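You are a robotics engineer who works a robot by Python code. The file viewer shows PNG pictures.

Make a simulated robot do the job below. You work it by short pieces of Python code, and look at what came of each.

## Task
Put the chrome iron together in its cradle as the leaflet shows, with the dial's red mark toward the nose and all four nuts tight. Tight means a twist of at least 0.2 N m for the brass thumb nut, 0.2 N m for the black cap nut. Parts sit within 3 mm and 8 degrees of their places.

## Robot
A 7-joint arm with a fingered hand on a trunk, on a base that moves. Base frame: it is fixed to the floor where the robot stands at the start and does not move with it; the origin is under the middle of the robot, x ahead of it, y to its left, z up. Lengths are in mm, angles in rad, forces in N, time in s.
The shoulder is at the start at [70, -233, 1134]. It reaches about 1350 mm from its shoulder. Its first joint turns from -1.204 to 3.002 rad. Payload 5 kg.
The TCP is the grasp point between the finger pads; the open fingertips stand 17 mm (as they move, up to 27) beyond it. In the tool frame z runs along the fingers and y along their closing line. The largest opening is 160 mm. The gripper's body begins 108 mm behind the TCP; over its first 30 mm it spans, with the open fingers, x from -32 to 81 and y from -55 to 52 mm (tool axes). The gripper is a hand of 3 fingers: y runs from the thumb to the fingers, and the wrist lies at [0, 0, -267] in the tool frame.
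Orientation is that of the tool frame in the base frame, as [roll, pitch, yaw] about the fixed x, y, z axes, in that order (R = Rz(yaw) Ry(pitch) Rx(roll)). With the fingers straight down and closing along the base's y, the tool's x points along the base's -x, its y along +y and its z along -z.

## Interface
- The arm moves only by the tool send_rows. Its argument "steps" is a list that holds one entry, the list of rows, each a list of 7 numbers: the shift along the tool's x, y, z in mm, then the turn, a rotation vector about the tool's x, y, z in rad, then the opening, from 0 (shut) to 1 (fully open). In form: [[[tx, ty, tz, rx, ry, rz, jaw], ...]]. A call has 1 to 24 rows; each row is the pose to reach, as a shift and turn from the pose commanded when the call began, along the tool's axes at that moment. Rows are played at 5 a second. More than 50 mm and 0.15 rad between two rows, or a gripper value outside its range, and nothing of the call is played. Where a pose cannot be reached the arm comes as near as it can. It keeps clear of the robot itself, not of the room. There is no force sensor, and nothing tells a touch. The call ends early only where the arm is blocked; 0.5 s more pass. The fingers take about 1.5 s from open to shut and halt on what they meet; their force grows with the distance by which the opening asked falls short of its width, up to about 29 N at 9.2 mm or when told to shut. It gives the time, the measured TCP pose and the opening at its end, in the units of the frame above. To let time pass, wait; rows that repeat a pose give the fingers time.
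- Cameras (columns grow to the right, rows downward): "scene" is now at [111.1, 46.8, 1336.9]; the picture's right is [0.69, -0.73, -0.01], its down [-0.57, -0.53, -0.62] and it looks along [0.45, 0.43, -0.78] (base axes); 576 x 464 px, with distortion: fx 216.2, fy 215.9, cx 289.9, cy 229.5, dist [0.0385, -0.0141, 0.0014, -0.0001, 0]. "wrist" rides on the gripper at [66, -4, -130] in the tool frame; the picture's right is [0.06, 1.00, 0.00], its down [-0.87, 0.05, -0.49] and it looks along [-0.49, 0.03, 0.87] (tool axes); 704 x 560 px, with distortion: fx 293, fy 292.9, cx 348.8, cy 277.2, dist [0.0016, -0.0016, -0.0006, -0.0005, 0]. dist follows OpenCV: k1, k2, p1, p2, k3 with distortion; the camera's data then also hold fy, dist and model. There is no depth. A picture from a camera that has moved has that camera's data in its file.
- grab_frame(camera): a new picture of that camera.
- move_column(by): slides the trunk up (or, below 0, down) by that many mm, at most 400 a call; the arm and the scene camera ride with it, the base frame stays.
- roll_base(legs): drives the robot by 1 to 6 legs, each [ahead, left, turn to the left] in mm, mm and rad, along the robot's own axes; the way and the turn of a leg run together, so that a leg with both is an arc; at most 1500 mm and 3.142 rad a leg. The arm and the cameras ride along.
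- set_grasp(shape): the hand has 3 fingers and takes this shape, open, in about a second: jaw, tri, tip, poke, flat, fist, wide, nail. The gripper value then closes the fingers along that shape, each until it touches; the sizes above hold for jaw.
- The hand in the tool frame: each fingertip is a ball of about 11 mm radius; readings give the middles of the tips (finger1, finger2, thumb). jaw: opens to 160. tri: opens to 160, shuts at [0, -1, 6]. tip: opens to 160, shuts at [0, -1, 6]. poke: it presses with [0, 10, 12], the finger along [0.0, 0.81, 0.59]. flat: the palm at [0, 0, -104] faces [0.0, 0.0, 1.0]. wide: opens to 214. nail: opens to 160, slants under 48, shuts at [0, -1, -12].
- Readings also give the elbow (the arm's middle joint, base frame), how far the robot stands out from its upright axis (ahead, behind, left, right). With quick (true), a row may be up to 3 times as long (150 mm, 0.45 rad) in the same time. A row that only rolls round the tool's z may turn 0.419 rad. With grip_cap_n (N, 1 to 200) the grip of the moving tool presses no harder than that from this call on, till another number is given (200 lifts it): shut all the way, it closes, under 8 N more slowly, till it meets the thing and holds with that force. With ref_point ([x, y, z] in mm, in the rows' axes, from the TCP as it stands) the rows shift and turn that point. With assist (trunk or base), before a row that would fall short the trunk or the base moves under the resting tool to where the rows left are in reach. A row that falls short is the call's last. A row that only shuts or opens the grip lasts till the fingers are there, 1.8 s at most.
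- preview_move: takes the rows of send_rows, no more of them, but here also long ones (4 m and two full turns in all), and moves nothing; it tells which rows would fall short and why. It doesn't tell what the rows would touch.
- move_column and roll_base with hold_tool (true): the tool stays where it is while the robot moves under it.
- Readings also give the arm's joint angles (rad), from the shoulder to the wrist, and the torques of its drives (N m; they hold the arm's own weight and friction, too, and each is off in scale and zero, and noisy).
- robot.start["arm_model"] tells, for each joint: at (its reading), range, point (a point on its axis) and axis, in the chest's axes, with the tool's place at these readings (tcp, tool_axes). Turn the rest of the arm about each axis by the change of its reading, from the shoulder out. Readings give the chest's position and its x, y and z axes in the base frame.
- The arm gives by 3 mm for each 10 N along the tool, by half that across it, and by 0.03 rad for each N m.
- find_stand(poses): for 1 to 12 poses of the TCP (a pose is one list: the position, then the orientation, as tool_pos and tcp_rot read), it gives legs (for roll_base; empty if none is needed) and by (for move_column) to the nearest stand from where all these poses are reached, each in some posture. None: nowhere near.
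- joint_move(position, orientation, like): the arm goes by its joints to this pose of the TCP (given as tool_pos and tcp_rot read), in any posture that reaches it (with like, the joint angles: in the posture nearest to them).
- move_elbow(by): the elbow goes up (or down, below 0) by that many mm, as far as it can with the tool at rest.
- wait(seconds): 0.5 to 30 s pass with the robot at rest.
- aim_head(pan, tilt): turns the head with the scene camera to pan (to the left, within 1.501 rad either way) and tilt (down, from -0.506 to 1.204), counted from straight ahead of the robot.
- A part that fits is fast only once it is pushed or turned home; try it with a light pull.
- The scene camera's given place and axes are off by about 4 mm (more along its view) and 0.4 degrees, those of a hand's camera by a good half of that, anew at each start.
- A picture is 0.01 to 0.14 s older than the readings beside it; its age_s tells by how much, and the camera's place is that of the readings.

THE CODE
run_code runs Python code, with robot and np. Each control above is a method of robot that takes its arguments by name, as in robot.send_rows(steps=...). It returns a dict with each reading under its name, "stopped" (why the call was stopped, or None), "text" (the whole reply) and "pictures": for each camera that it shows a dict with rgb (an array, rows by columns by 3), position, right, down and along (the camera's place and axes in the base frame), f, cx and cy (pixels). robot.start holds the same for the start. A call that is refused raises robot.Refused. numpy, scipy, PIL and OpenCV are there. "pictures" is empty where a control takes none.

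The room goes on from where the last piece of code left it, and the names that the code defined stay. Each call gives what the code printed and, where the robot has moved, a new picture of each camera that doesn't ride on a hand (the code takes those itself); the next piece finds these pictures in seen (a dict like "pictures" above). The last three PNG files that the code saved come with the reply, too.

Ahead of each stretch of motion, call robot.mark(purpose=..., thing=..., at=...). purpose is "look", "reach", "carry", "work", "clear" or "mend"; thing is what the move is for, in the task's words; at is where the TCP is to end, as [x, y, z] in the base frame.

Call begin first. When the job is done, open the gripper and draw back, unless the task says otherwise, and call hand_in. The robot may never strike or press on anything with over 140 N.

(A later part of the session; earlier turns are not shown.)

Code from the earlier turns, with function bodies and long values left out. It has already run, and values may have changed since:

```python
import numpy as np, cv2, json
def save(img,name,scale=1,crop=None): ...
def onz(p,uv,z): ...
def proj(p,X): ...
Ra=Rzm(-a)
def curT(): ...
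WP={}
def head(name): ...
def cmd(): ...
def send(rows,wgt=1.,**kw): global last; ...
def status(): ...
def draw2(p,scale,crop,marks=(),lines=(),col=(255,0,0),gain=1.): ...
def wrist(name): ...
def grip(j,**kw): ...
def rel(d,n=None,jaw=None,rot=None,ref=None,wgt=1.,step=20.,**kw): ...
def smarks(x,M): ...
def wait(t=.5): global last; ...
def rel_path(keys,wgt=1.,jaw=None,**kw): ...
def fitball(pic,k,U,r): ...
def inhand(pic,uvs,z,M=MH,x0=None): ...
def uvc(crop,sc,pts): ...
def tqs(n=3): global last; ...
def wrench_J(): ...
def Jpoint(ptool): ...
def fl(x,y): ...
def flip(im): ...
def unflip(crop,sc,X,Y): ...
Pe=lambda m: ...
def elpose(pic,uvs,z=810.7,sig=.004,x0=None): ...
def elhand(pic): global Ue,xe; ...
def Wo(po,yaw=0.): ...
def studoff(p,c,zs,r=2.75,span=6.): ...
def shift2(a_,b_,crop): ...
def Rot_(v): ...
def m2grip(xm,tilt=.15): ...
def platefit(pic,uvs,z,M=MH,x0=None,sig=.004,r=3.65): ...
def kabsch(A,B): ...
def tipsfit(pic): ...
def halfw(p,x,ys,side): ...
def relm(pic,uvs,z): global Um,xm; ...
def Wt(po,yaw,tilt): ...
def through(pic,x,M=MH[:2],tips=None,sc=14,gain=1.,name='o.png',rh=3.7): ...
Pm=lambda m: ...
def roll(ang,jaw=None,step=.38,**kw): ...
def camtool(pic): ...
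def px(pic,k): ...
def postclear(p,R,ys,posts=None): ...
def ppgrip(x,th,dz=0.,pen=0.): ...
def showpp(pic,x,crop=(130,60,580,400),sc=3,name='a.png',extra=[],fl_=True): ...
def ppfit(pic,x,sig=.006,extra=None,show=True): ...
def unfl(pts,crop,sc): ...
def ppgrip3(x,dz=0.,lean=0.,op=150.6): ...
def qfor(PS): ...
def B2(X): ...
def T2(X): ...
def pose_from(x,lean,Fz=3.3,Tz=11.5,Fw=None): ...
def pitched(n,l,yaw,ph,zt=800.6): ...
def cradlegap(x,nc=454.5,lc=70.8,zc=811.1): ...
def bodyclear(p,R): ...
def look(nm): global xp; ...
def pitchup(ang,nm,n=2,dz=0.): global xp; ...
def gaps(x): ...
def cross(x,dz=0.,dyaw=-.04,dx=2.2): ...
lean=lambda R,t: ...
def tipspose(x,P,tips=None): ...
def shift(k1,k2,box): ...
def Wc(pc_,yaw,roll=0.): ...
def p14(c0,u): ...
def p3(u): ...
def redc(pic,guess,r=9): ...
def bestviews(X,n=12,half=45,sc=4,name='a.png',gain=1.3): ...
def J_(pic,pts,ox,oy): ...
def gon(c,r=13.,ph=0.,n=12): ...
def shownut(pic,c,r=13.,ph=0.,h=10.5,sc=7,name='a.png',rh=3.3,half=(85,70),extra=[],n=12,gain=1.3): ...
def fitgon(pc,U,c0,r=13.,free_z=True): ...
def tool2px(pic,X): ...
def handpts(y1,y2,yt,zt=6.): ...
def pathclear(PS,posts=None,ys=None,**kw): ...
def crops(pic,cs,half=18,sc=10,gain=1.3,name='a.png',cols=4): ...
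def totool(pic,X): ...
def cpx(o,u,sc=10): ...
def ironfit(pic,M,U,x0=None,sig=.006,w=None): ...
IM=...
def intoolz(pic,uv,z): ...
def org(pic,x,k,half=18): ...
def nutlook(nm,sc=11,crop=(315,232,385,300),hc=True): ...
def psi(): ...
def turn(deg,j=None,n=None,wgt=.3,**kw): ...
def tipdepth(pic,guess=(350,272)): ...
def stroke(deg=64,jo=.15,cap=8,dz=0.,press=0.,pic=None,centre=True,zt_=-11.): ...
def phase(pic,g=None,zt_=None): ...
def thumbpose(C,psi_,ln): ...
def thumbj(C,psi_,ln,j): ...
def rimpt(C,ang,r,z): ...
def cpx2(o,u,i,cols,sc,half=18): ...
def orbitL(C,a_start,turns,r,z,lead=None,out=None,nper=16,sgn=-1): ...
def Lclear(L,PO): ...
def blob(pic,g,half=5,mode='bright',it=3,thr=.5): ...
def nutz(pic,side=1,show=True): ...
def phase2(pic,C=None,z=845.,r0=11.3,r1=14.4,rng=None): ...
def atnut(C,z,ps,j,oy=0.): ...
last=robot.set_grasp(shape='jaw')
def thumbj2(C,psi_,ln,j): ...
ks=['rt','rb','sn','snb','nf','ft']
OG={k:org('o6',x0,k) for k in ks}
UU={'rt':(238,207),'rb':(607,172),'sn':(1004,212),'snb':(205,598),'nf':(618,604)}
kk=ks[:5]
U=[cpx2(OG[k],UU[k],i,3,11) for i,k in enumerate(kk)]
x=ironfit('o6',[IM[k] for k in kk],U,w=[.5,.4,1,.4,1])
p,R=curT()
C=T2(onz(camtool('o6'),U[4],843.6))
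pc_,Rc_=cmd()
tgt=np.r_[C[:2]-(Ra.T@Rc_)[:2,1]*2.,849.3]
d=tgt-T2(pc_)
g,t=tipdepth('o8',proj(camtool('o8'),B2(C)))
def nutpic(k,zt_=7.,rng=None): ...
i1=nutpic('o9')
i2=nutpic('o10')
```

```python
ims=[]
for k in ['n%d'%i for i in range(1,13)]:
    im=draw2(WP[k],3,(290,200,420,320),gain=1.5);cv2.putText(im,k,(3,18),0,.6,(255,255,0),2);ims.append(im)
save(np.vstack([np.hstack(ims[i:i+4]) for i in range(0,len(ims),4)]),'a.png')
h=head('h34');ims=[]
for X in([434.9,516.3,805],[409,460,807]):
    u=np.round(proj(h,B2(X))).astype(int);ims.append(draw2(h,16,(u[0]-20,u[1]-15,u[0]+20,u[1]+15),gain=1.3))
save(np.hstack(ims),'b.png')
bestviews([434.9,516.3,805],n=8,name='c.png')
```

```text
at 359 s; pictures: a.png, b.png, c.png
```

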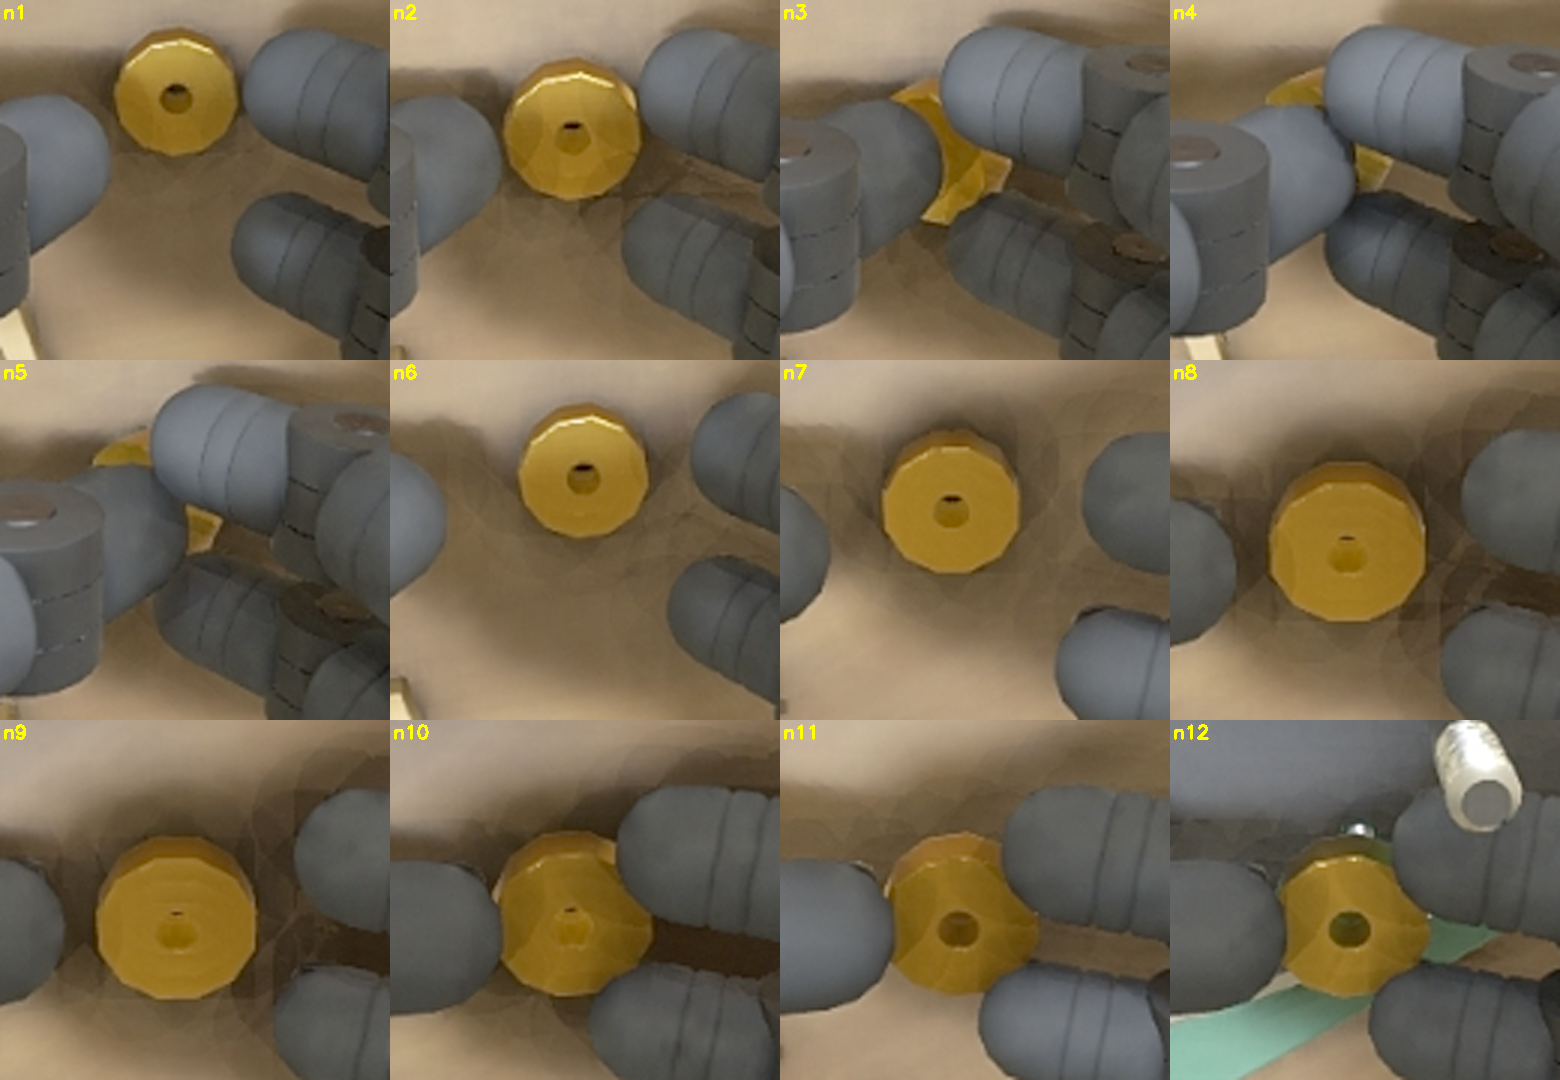

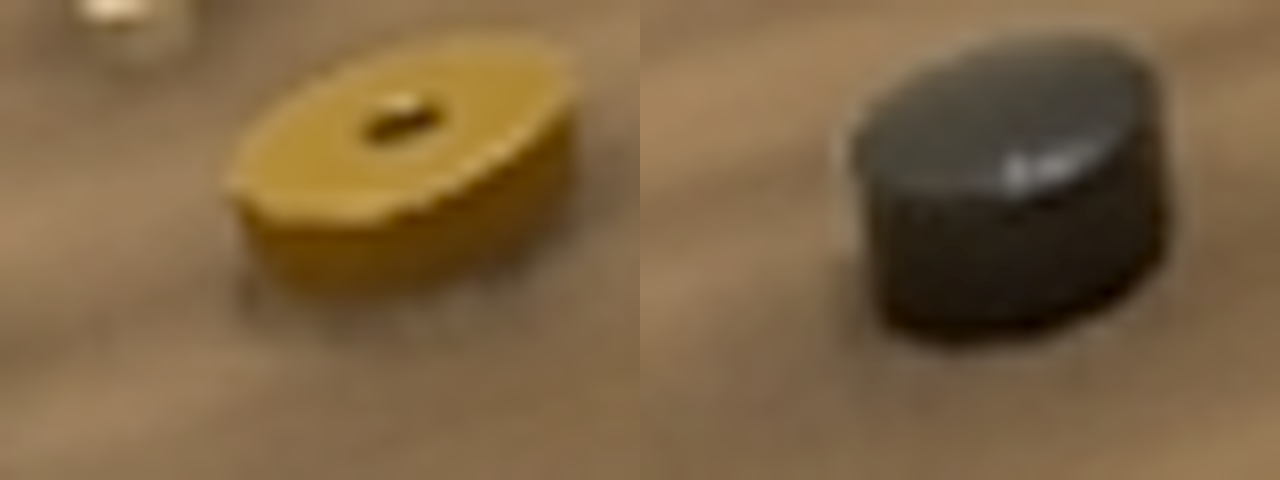

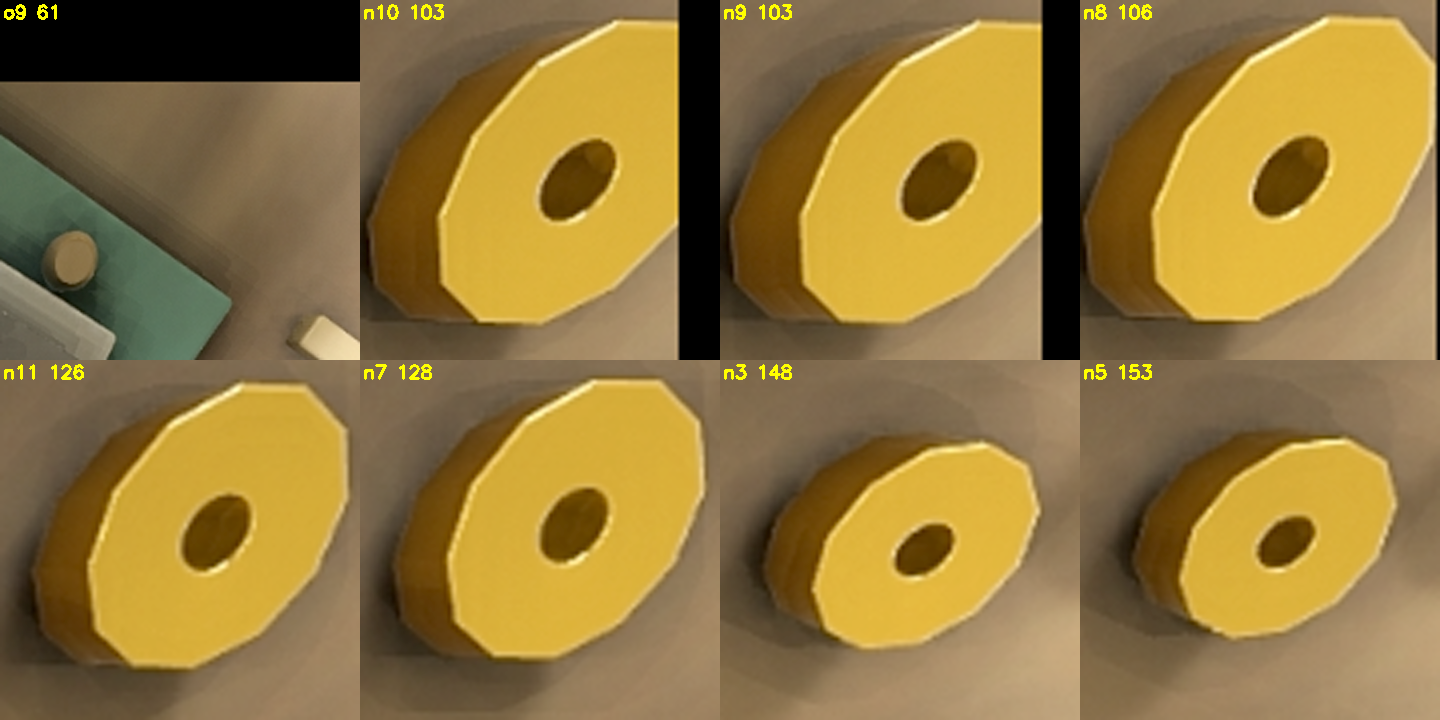

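```python
def back(deg,jo=.17,lift=5.,dz=0.,o=(0,0)):
    a_=np.radians(deg);n=max(2,int(np.ceil(a_/.33)))
    send([[0,0,0,0,0,0,jo]],wgt=.3,grip_cap_n=200)
    rows=[];m=int(np.ceil(a_/.145))
    rows=[[0,0,-lift,0,0,0,jo]] if lift else []
    rows+=[[0,0,-lift,0,0,-a_*u,jo] for u in np.linspace(0,1,n+1)[1:]]
    if lift or dz: rows+=[[o[0],o[1],dz,0,0,-a_,jo]]
    send([list(map(float,r)) for r in rows],wgt=.5)
back(79,dz=0.)
status();i0=nutpic('o11')
grip(0,grip_cap_n=16);i1=nutpic('o12')
turn(15,n=1);i2=nutpic('o13')
save(np.hstack([i0,i1,i2]),'a.png')
```

```text
t 362.0 tcp [409.4 219.6 852.9] z [ 0.004 -0.001 -1.   ] y [0.409 0.912 0.001] meas-cmd [ 0.1 -1.6  0.3] [ 2.5 -4.1 -0.9] open 26.7 
   q [2.737, 0.194, -2.009, 1.848, -1.04, 1.04, 1.196] tq [32.36, 8.34, 10.66, -12.84, -0.01, -0.05, 0.0] clear 74 
o11 nut in tool [-1.4  1.9  7. ] tip [-0.01 -0.35] phase [22.    0.13 12.66] psi 65.8 [[14.9, 23.8, 6.8], [-14.2, 24.3, 5.5], [-0.3, -25.6, 4.2]]
opening 12.2 tips [[15.5, 14.9, 6.3], [-15.2, 16.6, 5.5], [0.2, -18.7, 4.9]]
o12 nut in tool [-1.3  2.4  7. ] tip [-0.11 -0.44] phase [22.6   0.11 12.54] psi 65.7 [[15.5, 14.9, 6.3], [-15.2, 16.6, 5.5], [0.2, -18.7, 4.9]]
t 363.8 tcp [409.4 220.  852.9] z [ 0.003 -0.003 -1.   ] y [ 0.628  0.778 -0.001] meas-cmd [ 0.  -1.1  0.3] [ 0.5 -2.6  4. ] open 12.1 
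   q [2.707, 0.202, -1.967, 1.841, -1.105, 1.025, 1.431] tq [31.27, 6.43, 10.92, -14.6, 0.61, -0.44, -0.13] clear 73 
psi 51.1
o13 nut in tool [-1.1  2.6  7. ] tip [-0.09 -0.14] phase [ 5.9   0.12 12.2 ] psi 51.1 [[14.6, 14.3, 6.3], [-15.2, 15.6, 6.2], [0.2, -18.7, 4.9]]
at 364 s; pictures: scene, a.png
```

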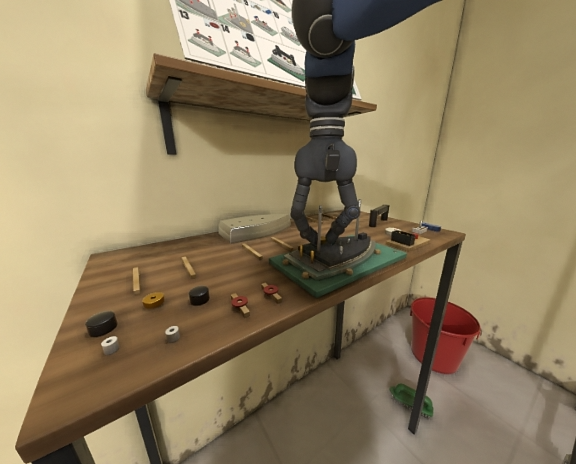

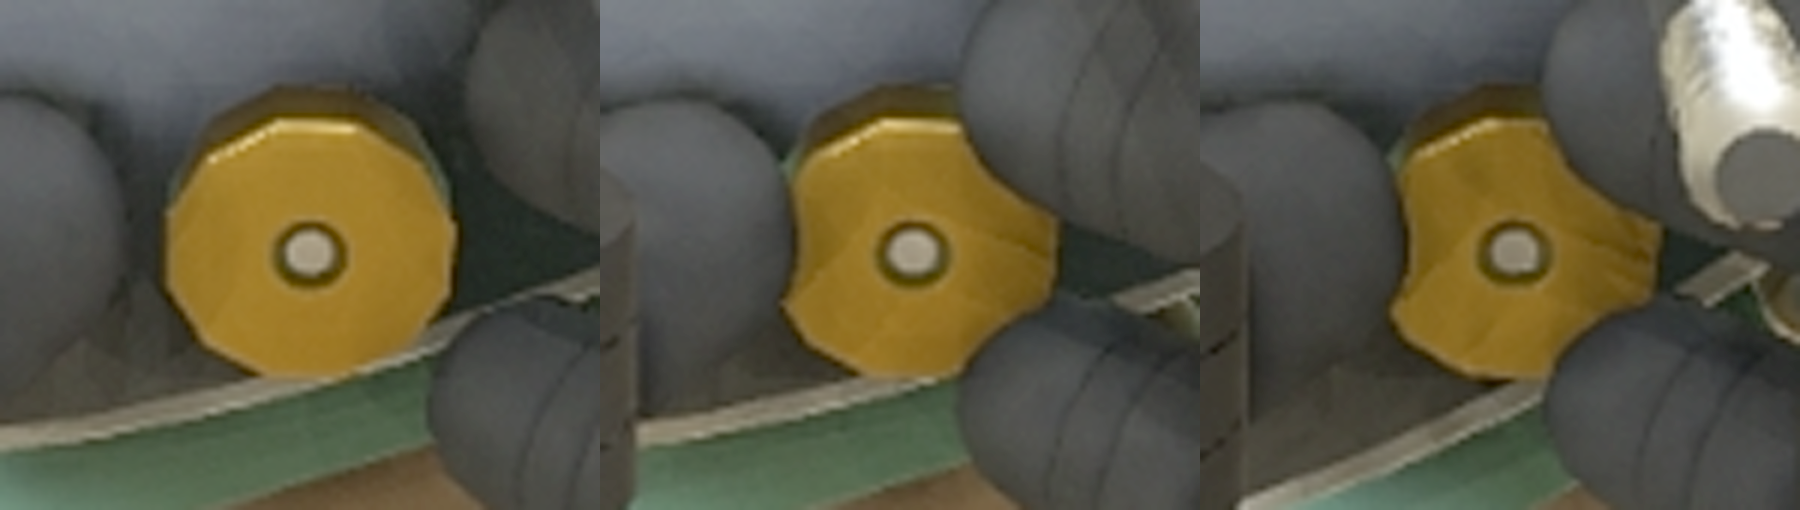

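```python
turn(45,n=3);i1=nutpic('o14')
turn(19,n=1);i2=nutpic('o15')
save(np.hstack([i1,i2]),'a.png')
```

```text
t 364.7 tcp [410.  222.7 853.1] z [ 0.001  0.001 -1.   ] y [0.994 0.111 0.002] meas-cmd [0.6 1.7 0.5] [ 4.6 -1.4  8.4] open 11.9 
   q [2.635, 0.22, -1.871, 1.826, -1.239, 0.986, 2.166] tq [33.52, 7.39, 11.05, -14.21, -0.16, -1.12, 0.0] clear 73 
psi 6.4
o14 nut in tool [-0.9  2.5  7. ] tip [-0.02 -0.18] phase [20.7   0.15 12.4 ] psi 6.4 [[14.6, 14.3, 6.3], [-15.2, 15.6, 6.2], [0.2, -18.7, 4.9]]
t 365.4 tcp [410.3 222.8 853.2] z [-0.001 -0.004 -1.   ] y [ 0.974 -0.227 -0.001] meas-cmd [0.9 1.8 0.6] [-0.3  1.6 -0.1] open 11.9 
   q [2.606, 0.222, -1.833, 1.819, -1.297, 0.967, 2.484] tq [34.37, 8.99, 9.91, -12.72, -0.57, -0.95, 0.0] clear 71 
psi -13.1
o15 nut in tool [-0.4  2.5  7. ] tip [-0.1 -0.2] phase [ 0.3   0.16 12.21] psi -13.1 [[14.6, 14.3, 6.3], [-15.2, 15.6, 6.2], [0.1, -18.6, 4.7]]
at 365 s; pictures: scene, a.png
```

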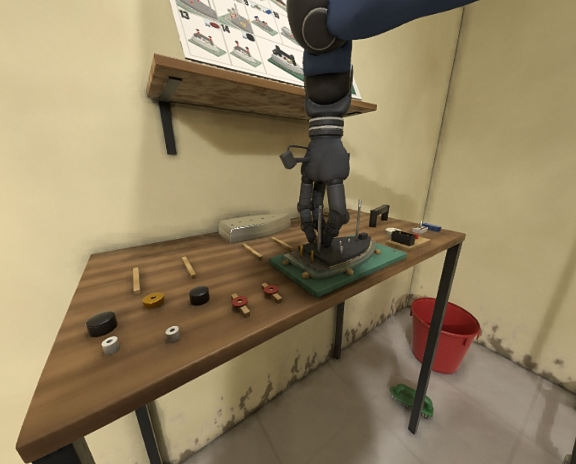

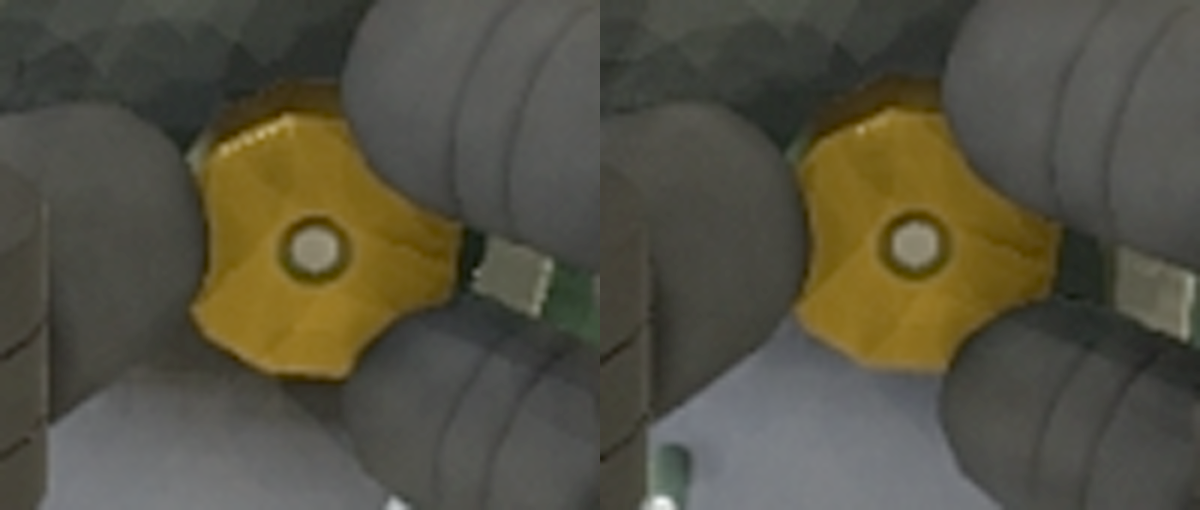

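```python
def stroke2(deg=79,jo=.17,lift=5.,dz=0.,o=(0,0),cap=16,nt=4):
    a_=np.radians(deg)
    rows=[[0,0,0,0,0,0,jo]]
    for u,h_ in((.2,.7),(.46,1),(.72,1),(.94,1),(1,0)): rows.append([o[0]*u,o[1]*u,-lift*h_+dz*u,0,0,-a_*u,jo])
    rows.append([o[0],o[1],dz,0,0,-a_,0.])
    us=np.array({4:[.22,.5,.78,1],5:[.15,.38,.62,.85,1]}[nt])
    rows+=[[o[0],o[1],dz,0,0,-a_*(1-u),0.] for u in us]
    send([list(map(float,r)) for r in rows],wgt=.3,grip_cap_n=cap)
PH=[0.3];ims=[]
def nutchk(k,deg,zt_=7.):
    wrist(k);g,t=tipdepth(k,tool2px(k,np.array([0,2,zt_])));c_=intoolz(k,g,zt_);P=WP[k];C=T2(P['tp']+P['tR']@c_)
    ph=phase2(k,C,rng=psi()+np.r_[np.arange(75,130,2.),np.arange(232,290,2.)]);lag=(ph[0]-(PH[-1]-deg)+8)%30-8;PH.append(ph[0])
    print(k,'t',last['clock'],'nut',c_.round(1),'tip',t.round(2),'lag %.1f'%lag,'amp',ph[1],'z %.1f'%T2(curT()[0])[2],'j7',last['joint torques'][6],last['fingertips'],last['stopped'] or '')
    return lag,draw2(WP[k],5,(305,215,395,295),gain=1.5)
for i in range(4):
    stroke2(dz=.2 if i==0 else 0.);lag,im=nutchk('s%d'%i,79);ims.append(im)
    if abs(lag)>7:break
save(np.hstack(ims),'a.png')
```

```text
Traceback (most recent call last):
  File "code273", line 16, in <module>
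    stroke2(dz=.2 if i==0 else 0.);lag,im=nutchk('s%d'%i,79);ims.append(im)
    ~~~~~~~^^^^^^^^^^^^^^^^^^^^^^^
  File "code273", line 8, in stroke2
    send([list(map(float,r)) for r in rows],wgt=.3,grip_cap_n=cap)
    ~~~~^^^^^^^^^^^^^^^^^^^^^^^^^^^^^^^^^^^^^^^^^^^^^^^^^^^^^^^^^^
  File "code46", line 22, in send
    last=robot.send_rows(steps=[rows],**kw);JAW[0]=rows[-1][6]
Refused: row 2 steps farther than a row can; nothing moved
at 365 s; pictures: scene
```

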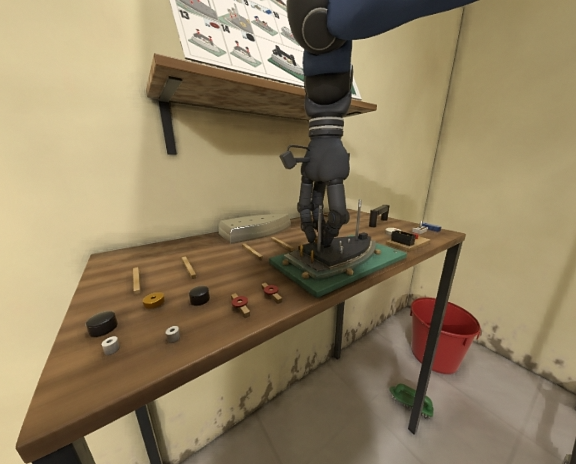

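```python
def stroke2(deg=79,jo=.17,lift=5.,dz=0.,o=(0,0),cap=16,nt=4):
    a_=np.radians(deg);e=.08
    rows=[[0,0,0,0,0,0,jo],[0,0,-lift,0,0,-.14,jo]]
    n=int(np.ceil((a_-.14-e)/.4))
    for u in np.linspace(.14,a_-e,n+1)[1:]: rows.append([0,0,-lift,0,0,-u,jo])
    rows+=[[o[0],o[1],dz,0,0,-a_,jo],[o[0],o[1],dz,0,0,-a_,0.]]
    us=np.array({4:[.22,.5,.78,1],5:[.15,.38,.62,.85,1]}[nt])
    rows+=[[o[0],o[1],dz,0,0,-a_*(1-u),0.] for u in us]
    send([list(map(float,r)) for r in rows],wgt=.3,grip_cap_n=cap)
for i in range(4):
    stroke2(dz=.2 if i==0 else 0.);lag,im=nutchk('s%d'%i,79);ims.append(im)
    if abs(lag)>7:break
save(np.hstack(ims),'a.png')
```

```text
s0 t 369.7 nut [-1.   2.2  7. ] tip [-0.05 -0.15] lag 1.1 amp 0.16 z 852.3 j7 0.09 [[14.6, 14.3, 6.3], [-15.1, 15.8, 5.1], [-0.2, -19.1, 3.9]] 
s1 t 374.0 nut [-1.3  1.7  7. ] tip [-0.11 -0.01] lag 7.3 amp 0.11 z 852.3 j7 -0.18 [[15.3, 13.2, 5.8], [-15.3, 15.9, 5.9], [-0.2, -19.1, 3.9]]
at 374 s; pictures: scene, a.png
```

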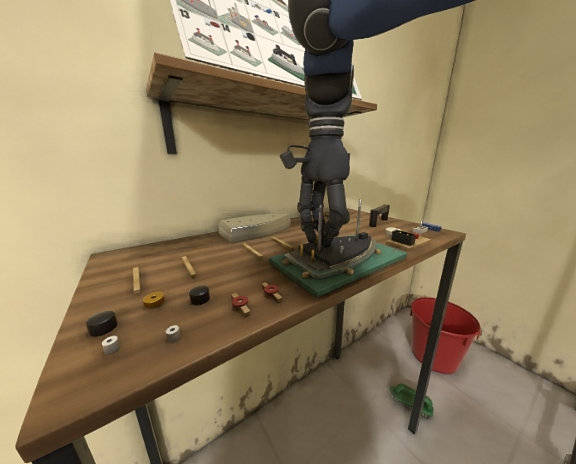

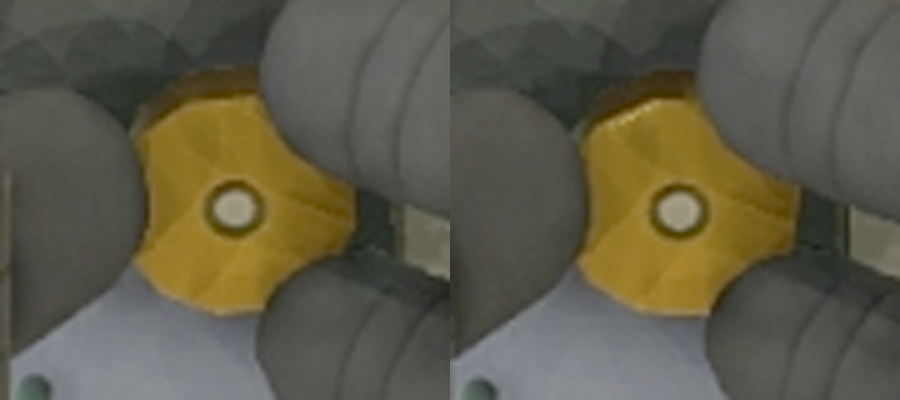

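```python
def regrip(deg=79,jo=.17,lift=5.,dz=0.,o=(0,0),cap=16):
    a_=np.radians(deg);e=.08
    rows=[[0,0,0,0,0,0,jo],[0,0,-lift,0,0,-.14,jo]]
    n=int(np.ceil((a_-.14-e)/.4))
    for u in np.linspace(.14,a_-e,n+1)[1:]: rows.append([0,0,-lift,0,0,-u,jo])
    rows+=[[o[0],o[1],dz,0,0,-a_,jo],[o[0],o[1],dz,0,0,-a_,0.]]
    send([list(map(float,r)) for r in rows],wgt=.3,grip_cap_n=cap)
ims=[]
regrip(o=(-.8,0));lag,im=nutchk('s2',0);ims.append(im)
turn(15,n=1);lag,im=nutchk('s3',15);ims.append(im)
turn(45,n=3);lag,im=nutchk('s4',45);ims.append(im)
turn(19,n=1);lag,im=nutchk('s5',19);ims.append(im)
save(np.hstack(ims),'a.png')
```

```text
s2 t 377.5 nut [-1.9  1.9  7. ] tip [-0.18  0.17] lag 0.4 amp 0.13 z 852.4 j7 -0.1 [[14.7, 14.4, 6.6], [-15.3, 20.9, 7.5], [-0.7, -22.8, 4.7]] 
t 378.2 tcp [409.3 222.2 852.1] z [ 0.002 -0.001 -1.   ] y [0.627 0.779 0.001] meas-cmd [ 0.3  1.9 -0.5] [ 3.1 -1.6  5.3] open 15.9 
   q [2.717, 0.201, -1.983, 1.847, -1.075, 1.03, 1.442] tq [31.49, 9.95, 8.37, -16.32, -0.64, -1.34, -0.04] clear 74 
psi 51.2
s3 t 378.2 nut [-2.9  1.4  7. ] tip [ 0.06 -0.05] lag 8.7 amp 0.14 z 852.1 j7 -0.04 [[15.8, 11.6, 5.6], [-15.3, 17.9, 5.8], [0.1, -19.7, 3.5]] 
t 379.3 tcp [410.5 223.3 852.2] z [ 0.003 -0.001 -1.   ] y [0.995 0.101 0.003] meas-cmd [ 1.5  3.  -0.4] [ 3.2 -2.4 -1.2] open 14.8 
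   q [2.642, 0.218, -1.881, 1.829, -1.222, 0.988, 2.182] tq [32.87, 10.93, 6.55, -15.73, -1.86, -2.28, -0.13] clear 72 
psi 5.8
s4 t 379.3 nut [-2.3  1.5  7. ] tip [0.02 0.39] lag 0.9 amp 0.14 z 852.2 j7 -0.13 [[15.1, 10.1, 6.2], [-15.3, 17.9, 5.8], [-0.6, -19.1, 3.1]] 
t 379.9 tcp [410.1 223.5 852.1] z [ 0.005  0.006 -1.   ] y [ 0.975 -0.222  0.004] meas-cmd [ 1.1  3.2 -0.5] [ 9.9 -4.7  5.4] open 14.5 
   q [2.616, 0.223, -1.85, 1.824, -1.264, 0.976, 2.494] tq [33.83, 13.57, 6.47, -13.53, -2.94, -2.19, 0.04] clear 72 
psi -12.8
s5 t 379.9 nut [-2.2  1.6  7. ] tip [-0.03  0.25] lag -1.4 amp 0.15 z 852.1 j7 0.04 [[15.1, 10.1, 6.2], [-15.3, 17.9, 5.8], [-0.2, -20.8, 4.6]]
at 380 s; pictures: scene, a.png
```

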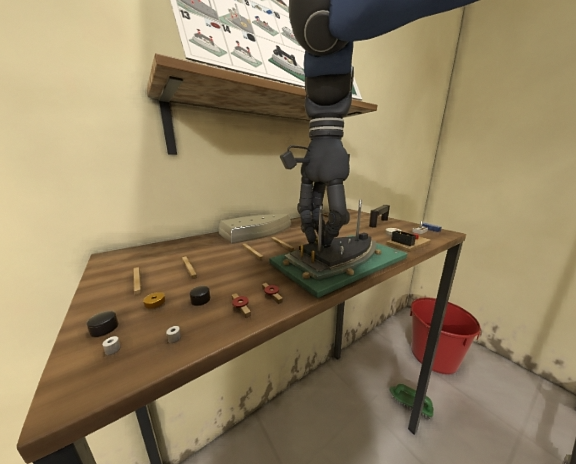

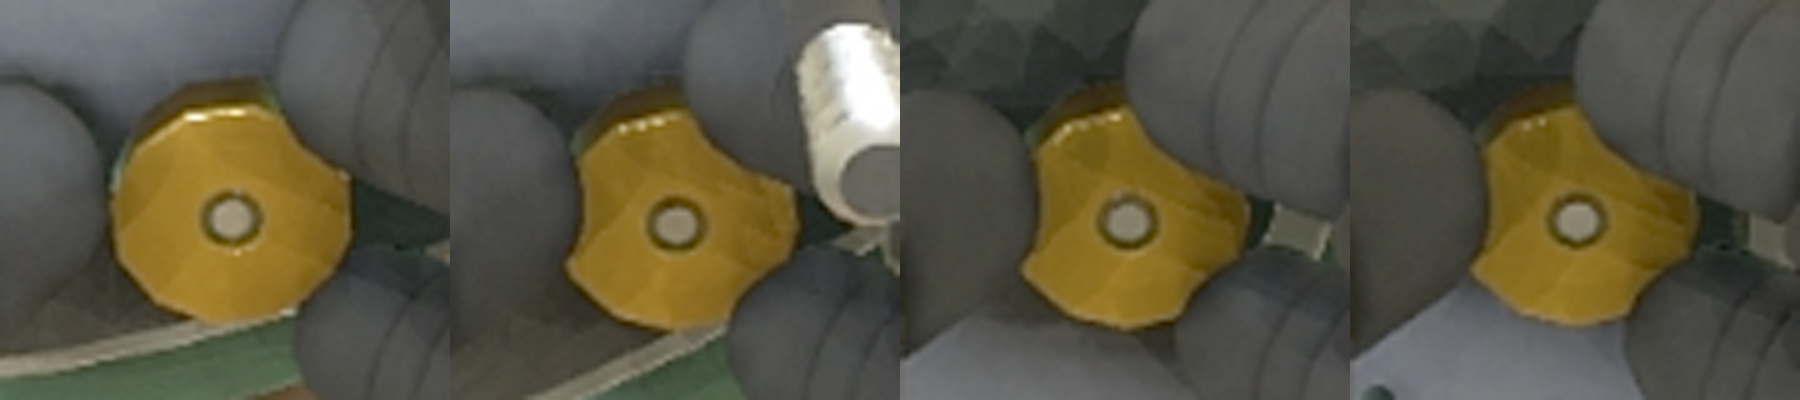

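```python
def stroke2(deg=79,jo=.17,lift=5.,dz=0.,o=(0,0),cap=16,nt=4):
    a_=np.radians(deg);e=.08;o=cmd()[1].T@B2([o[0],o[1],0])
    rows=[[0,0,0,0,0,0,jo],[0,0,-lift,0,0,-.14,jo]]
    n=int(np.ceil((a_-.14-e)/.4))
    for u in np.linspace(.14,a_-e,n+1)[1:]: rows.append([0,0,-lift,0,0,-u,jo])
    rows+=[[o[0],o[1],dz,0,0,-a_,jo-.03],[o[0],o[1],dz,0,0,-a_,0.]]
    us=np.array({4:[.04,.25,.52,.79,1],5:[.02,.18,.4,.63,.85,1]}[nt])
    rows+=[[o[0],o[1],dz,0,0,-a_*(1-u),0.] for u in us]
    send([list(map(float,r)) for r in rows],wgt=.1,grip_cap_n=cap)
ims=[]
for i in range(4):
    stroke2(o=(1.0,.9) if i==0 else (0,0));lag,im=nutchk('s%d'%(6+i),79);ims.append(im);print('     ',last['joint torques'][4:])
    if abs(lag)>9:break
save(np.hstack(ims),'a.png');status()
```

```text
s6 t 384.1 nut [-0.6  0.8  7. ] tip [-0.02  0.52] lag 7.2 amp 0.15 z 853.0 j7 -0.05 [[14.9, 12.1, 6.3], [-14.9, 15.8, 7.0], [-0.2, -21.7, 3.5]] 
      [-1.61, -0.48, -0.05]
s7 t 388.4 nut [1.4 1.4 7. ] tip [0.08 0.85] lag -1.3 amp 0.16 z 852.7 j7 -0.17 [[15.5, 16.5, 5.7], [-15.6, 14.7, 4.8], [0.1, -19.4, 3.7]] 
      [0.45, -0.52, -0.17]
s8 t 392.3 nut [ 2.3 -0.1  7. ] tip [2.17 0.48] lag -0.3 amp 0.1 z 855.9 j7 0.01 [[15.0, 14.3, 5.8], [-15.2, 13.6, 5.0], [-0.4, -15.0, 3.1]] 
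      [0.02, -0.61, 0.01]
s9 t 396.6 nut [1.9 1.3 7. ] tip [0.07 0.89] lag 15.0 amp 0.15 z 853.4 j7 -0.12 [[15.2, 16.8, 5.1], [-15.1, 17.0, 6.3], [0.4, -19.4, 3.8]] 
      [0.63, -0.66, -0.12]
t 396.6 tcp [410.8 220.3 853.4] z [ 0.003 -0.001 -1.   ] y [ 0.974 -0.225  0.003] meas-cmd [ 0.7 -0.9  0.8] [ 3.3 -2.   2.6] open 18.7 
   q [2.616, 0.222, -1.848, 1.819, -1.276, 0.974, 2.485] tq [33.14, 4.52, 11.09, -13.54, 0.63, -0.66, -0.12] clear 72
at 397 s; pictures: scene, a.png
```

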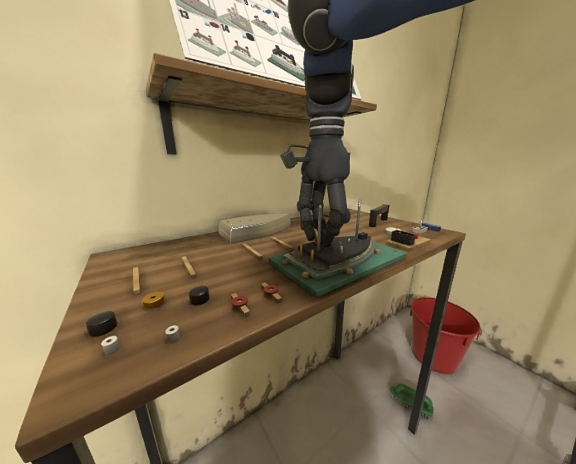

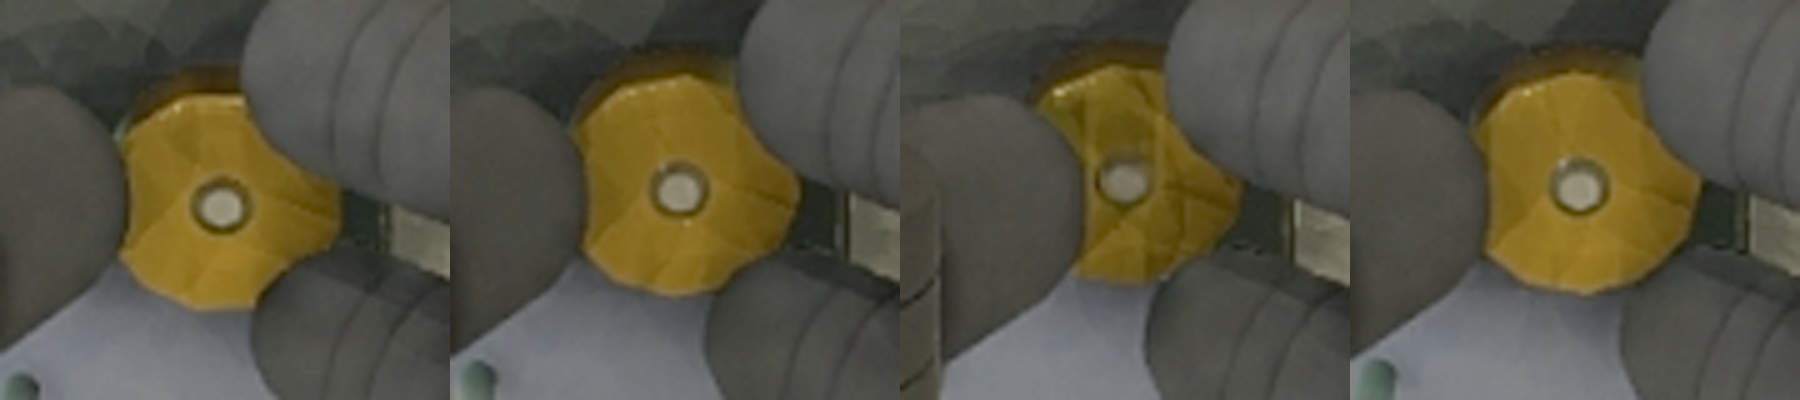

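```python
def regrip(deg=79,jo=.17,lift=5.,dz=0.,o=(0,0),cap=16):
    a_=np.radians(deg);e=.08;o=cmd()[1].T@B2([o[0],o[1],0])
    rows=[[0,0,0,0,0,0,jo],[0,0,-lift,0,0,-.14,jo]]
    n=int(np.ceil((a_-.14-e)/.4))
    for u in np.linspace(.14,a_-e,n+1)[1:]: rows.append([0,0,-lift,0,0,-u,jo])
    rows+=[[o[0],o[1],dz,0,0,-a_,jo],[o[0],o[1],dz,0,0,-a_,0.]]
    send([list(map(float,r)) for r in rows],wgt=.1,grip_cap_n=cap)
ims=[]
regrip(38,lift=0.,dz=1.2,o=(0,.3),cap=200);lag,im=nutchk('s10',0);ims.append(im);status()
for i in range(3):
    turn(12.5,n=1,wgt=.1);lag,im=nutchk('s%d'%(11+i),12.5);ims.append(im)
save(np.hstack(ims),'a.png')
```

```text
s10 t 399.5 nut [0.6 0.9 7. ] tip [ 0.11 -0.01] lag 17.7 amp 0.13 z 853.3 j7 0.02 [[15.6, 13.8, 6.9], [-15.3, 13.6, 7.1], [0.7, -19.0, 6.0]] 
t 399.5 tcp [412.  220.3 853.3] z [ 0.005 -0.005 -1.   ] y [0.906 0.423 0.003] meas-cmd [ 1.9 -1.2  1.9] [-1.2 -4.7  2.4] open 7.6 
   q [2.672, 0.208, -1.922, 1.833, -1.169, 1.002, 1.864] tq [29.28, 5.44, 10.98, -10.51, 0.68, 0.61, 0.02] clear 71 
t 400.2 tcp [407.2 220.7 853.5] z [-0.009 -0.004 -1.   ] y [ 0.976  0.215 -0.01 ] meas-cmd [-2.7 -0.8  2. ] [-0.2  9.7  1.5] open 6.2 
   q [2.653, 0.208, -1.897, 1.822, -1.227, 1.002, 2.051] tq [27.62, 3.89, 11.45, -12.01, 2.53, -1.27, 0.15] clear 72 
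psi 12.4
s11 t 400.2 nut [0.4 1.2 7. ] tip [-0.46  0.04] lag -6.5 amp 0.34 z 853.5 j7 0.15 [[14.4, 11.3, 7.1], [-14.8, 11.0, 6.7], [-0.5, -6.9, -0.7]] 
t 401.0 tcp [407.9 221.4 854.7] z [-0.019 -0.006 -1.   ] y [ 1.     0.001 -0.019] meas-cmd [-2.1 -0.   3.3] [-2.3 19.6  3.6] open 6.2 
   q [2.639, 0.202, -1.88, 1.81, -1.267, 1.002, 2.246] tq [28.42, 4.64, 10.05, -13.07, 2.24, -2.62, -0.3] clear 69 
psi 0.1
s12 t 401.0 nut [-0.7 -1.3  7. ] tip [-0.06 -0.05] lag 16.0 amp 0.56 z 854.7 j7 -0.3 [[14.4, 11.3, 7.1], [-14.8, 11.0, 6.7], [-0.4, -7.8, 0.8]] 
t 401.6 tcp [409.6 221.9 855.1] z [-0.021 -0.    -1.   ] y [ 0.976 -0.215 -0.021] meas-cmd [-0.4  0.6  3.9] [ 2.9 22.4  3.8] open 6.2 
   q [2.618, 0.206, -1.857, 1.806, -1.299, 0.993, 2.452] tq [28.63, 5.02, 10.55, -12.64, 2.0, -2.59, 0.0] clear 66 
psi -12.4
s13 t 401.6 nut [-0.   1.9  7. ] tip [-0.43 -0.  ] lag 12.3 amp 0.52 z 855.1 j7 0.0 [[14.4, 11.3, 7.1], [-14.8, 11.0, 6.7], [0.4, -7.9, -0.1]]
at 402 s; pictures: scene, a.png
```

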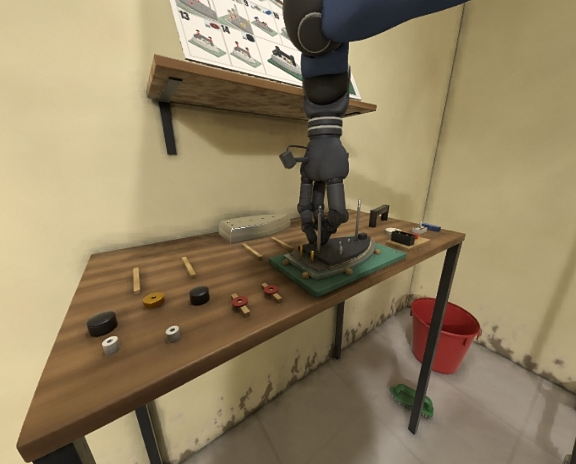

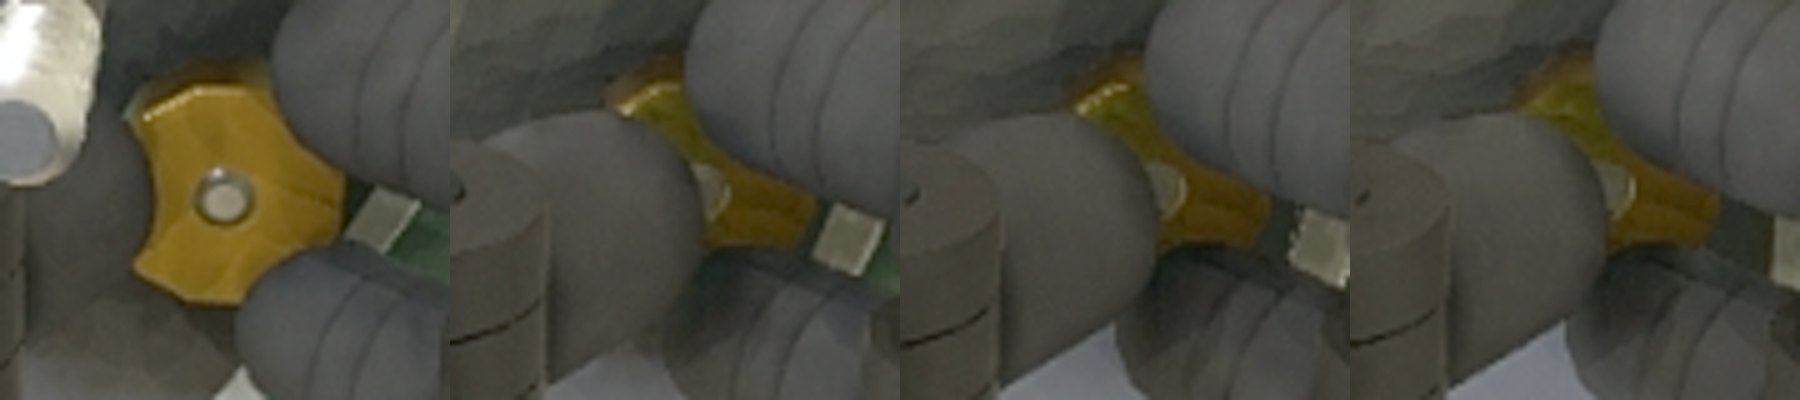

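```python
def nutchk(k,deg,zt_=7.,guess=None):
    wrist(k);im=WP[k]['rgb'].astype(float);g0=tool2px(k,np.array([0,2,zt_])) if guess is None else guess
    g,t=tipdepth(k,g0);c_=intoolz(k,g,zt_);P=WP[k];C=T2(P['tp']+P['tR']@c_)
    ph=phase2(k,C,rng=psi()+np.r_[np.arange(75,130,2.),np.arange(232,290,2.)]);lag=(ph[0]-(PH[-1]-deg)+8)%30-8;PH.append(ph[0])
    print(k,'t',last['clock'],'nut',c_.round(1),'tip',t.round(2),'ph %.1f lag %.1f'%(ph[0],lag),'amp',ph[1],'z %.1f'%T2(curT()[0])[2],'tq',last['joint torques'][4:],last['fingertips'],last['stopped'] or '')
    return lag,draw2(WP[k],5,(305,215,395,295),gain=1.5)
ims=[]
regrip(38,lift=0.,dz=0.,o=(0.5,-.5),cap=17);wait(.5);lag,im=nutchk('s14',0);ims.append(im);status()
turn(12.5,n=1,wgt=.1);lag,im=nutchk('s15',12.5);ims.append(im)
save(np.hstack(ims),'a.png')
```

```text
404.5 opening 5.2 tips [[14.6, 11.6, 4.1], [-14.8, 8.7, 5.7], [0.1, -14.5, 5.2]] tq [31.34, 5.54, 12.81, -12.53, 1.17, -0.36, 0.0] [412.5 221.7 852.7]
s14 t 404.5 nut [1.7 1.6 7. ] tip [ 0.18 -0.36] ph 2.2 lag 5.3 amp 0.15 z 852.7 tq [1.17, -0.36, 0.0] [[14.6, 11.6, 4.1], [-14.8, 8.7, 5.7], [0.1, -14.5, 5.2]] 
t 404.5 tcp [412.5 221.7 852.7] z [-0.005 -0.006 -1.   ] y [ 0.904  0.428 -0.007] meas-cmd [2.  0.8 1.4] [-2.5  5.8 -0.4] open 5.2 
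   q [2.669, 0.204, -1.922, 1.827, -1.182, 1.007, 1.848] tq [31.34, 5.54, 12.81, -12.53, 1.17, -0.36, 0.0] clear 68 
t 405.2 tcp [412.2 221.7 852.6] z [-0.001 -0.006 -1.   ] y [ 0.974  0.228 -0.003] meas-cmd [1.6 1.1 1.6] [-3.7  2.8  5.7] open 5.5 
   q [2.653, 0.209, -1.895, 1.826, -1.216, 0.993, 2.047] tq [30.78, 6.41, 11.02, -12.43, 0.65, -0.53, -0.09] clear 70 
psi 13.2
s15 t 405.2 nut [2.1 2.  7. ] tip [-0.23 -0.11] ph 23.9 lag 4.2 amp 0.21 z 852.6 tq [0.65, -0.53, -0.09] [[14.6, 11.6, 4.1], [-15.3, 9.1, 6.3], [0.2, -15.6, 5.2]]
at 405 s; pictures: scene, a.png
```

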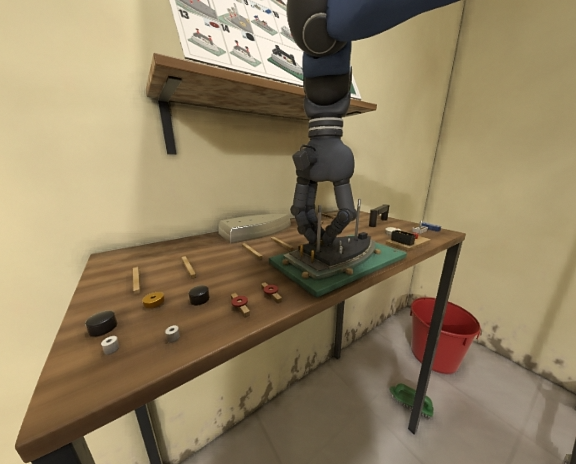

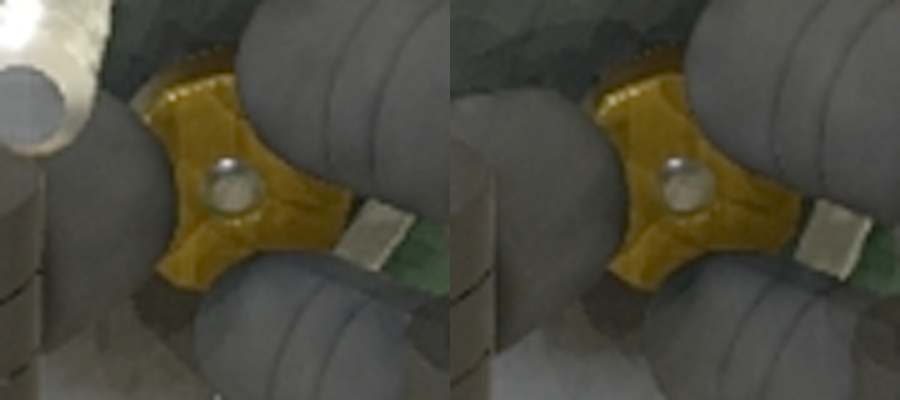

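```python
grip(.19,grip_cap_n=200);wait(.5);status()
wrist('s16');save(draw2(WP['s16'],9,(295,205,405,300),gain=1.5),'a.png');save(WP['s16']['rgb'],'b.png',1.5)
```

```text
opening 29.7 tips [[15.1, 25.1, 7.0], [-15.3, 24.7, 6.0], [-0.2, -27.1, 4.9]]
407.1 opening 30.1 tips [[14.8, 25.4, 6.2], [-15.3, 24.7, 6.0], [-0.2, -27.1, 4.9]] tq [32.39, 6.57, 10.77, -11.98, -0.08, -0.04, -0.15] [410.6 222.1 851.8]
t 407.1 tcp [410.6 222.1 851.8] z [-0.001 -0.006 -1.   ] y [ 0.974  0.228 -0.003] meas-cmd [-0.1  1.   0.5] [-3.4  2.8  4.3] open 30.1 
   q [2.651, 0.208, -1.895, 1.826, -1.216, 0.993, 2.049] tq [32.39, 6.57, 10.77, -11.98, -0.08, -0.04, -0.15] clear 71
at 407 s; pictures: scene, a.png, b.png
```

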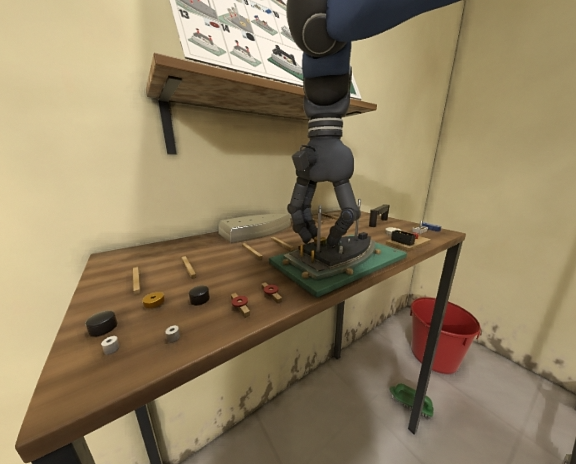

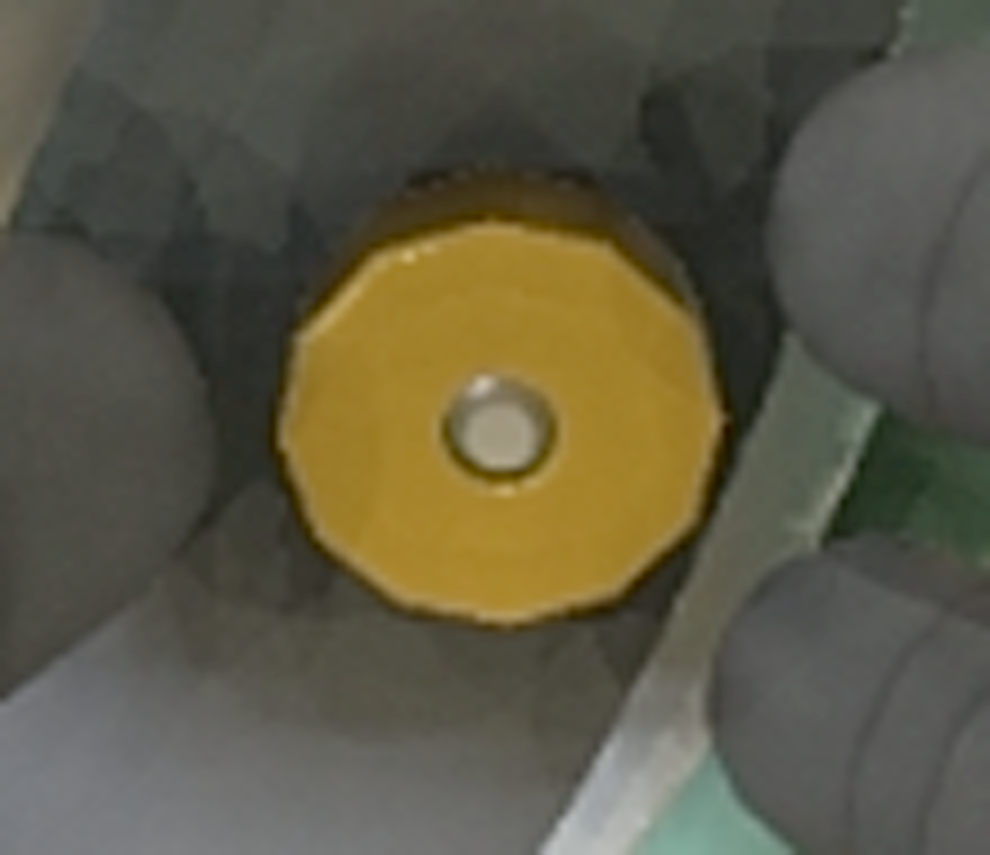

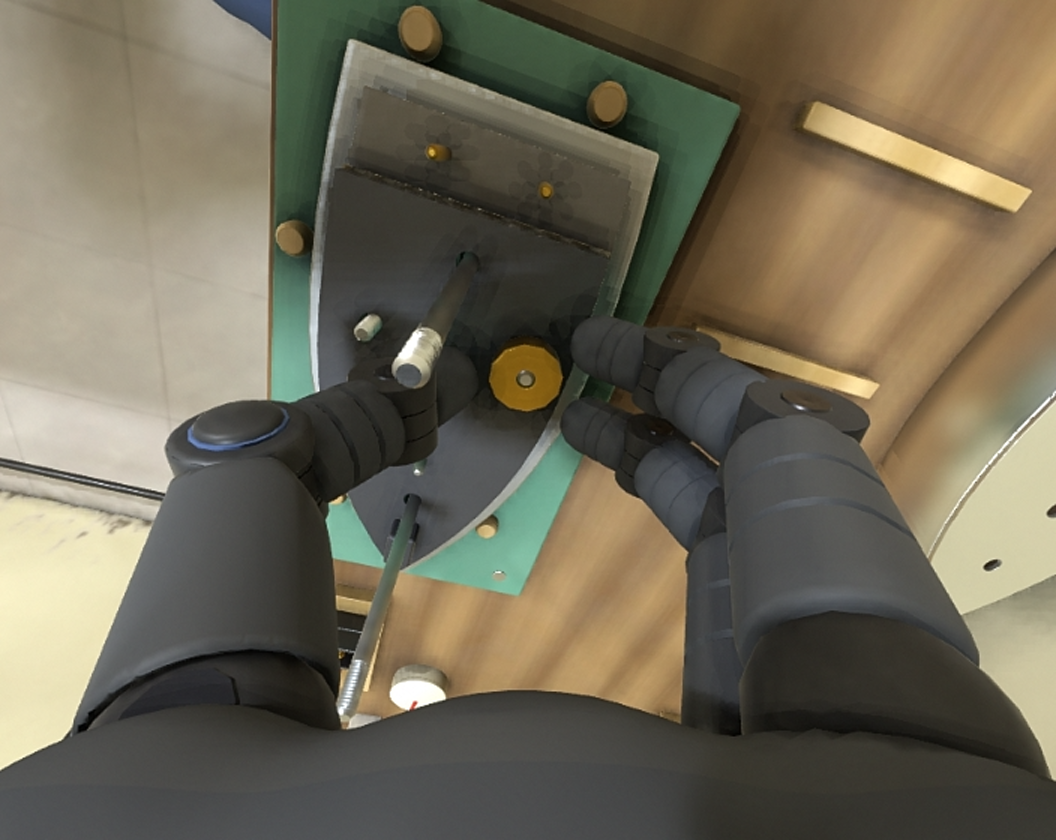

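```python
x0=np.r_[382.6,252.2,831,0,0,-.003]
IM['fb']=(0,-106,0)
ks=['rt','rb','sn','sf','p2','ft','fb','tf','tn']
OG={k:org('s16',x0,k) for k in ks}
crops('s16',[OG[k]+18 for k in ks],cols=3,sc=10)
```

```text
at 407 s; pictures: a.png
```

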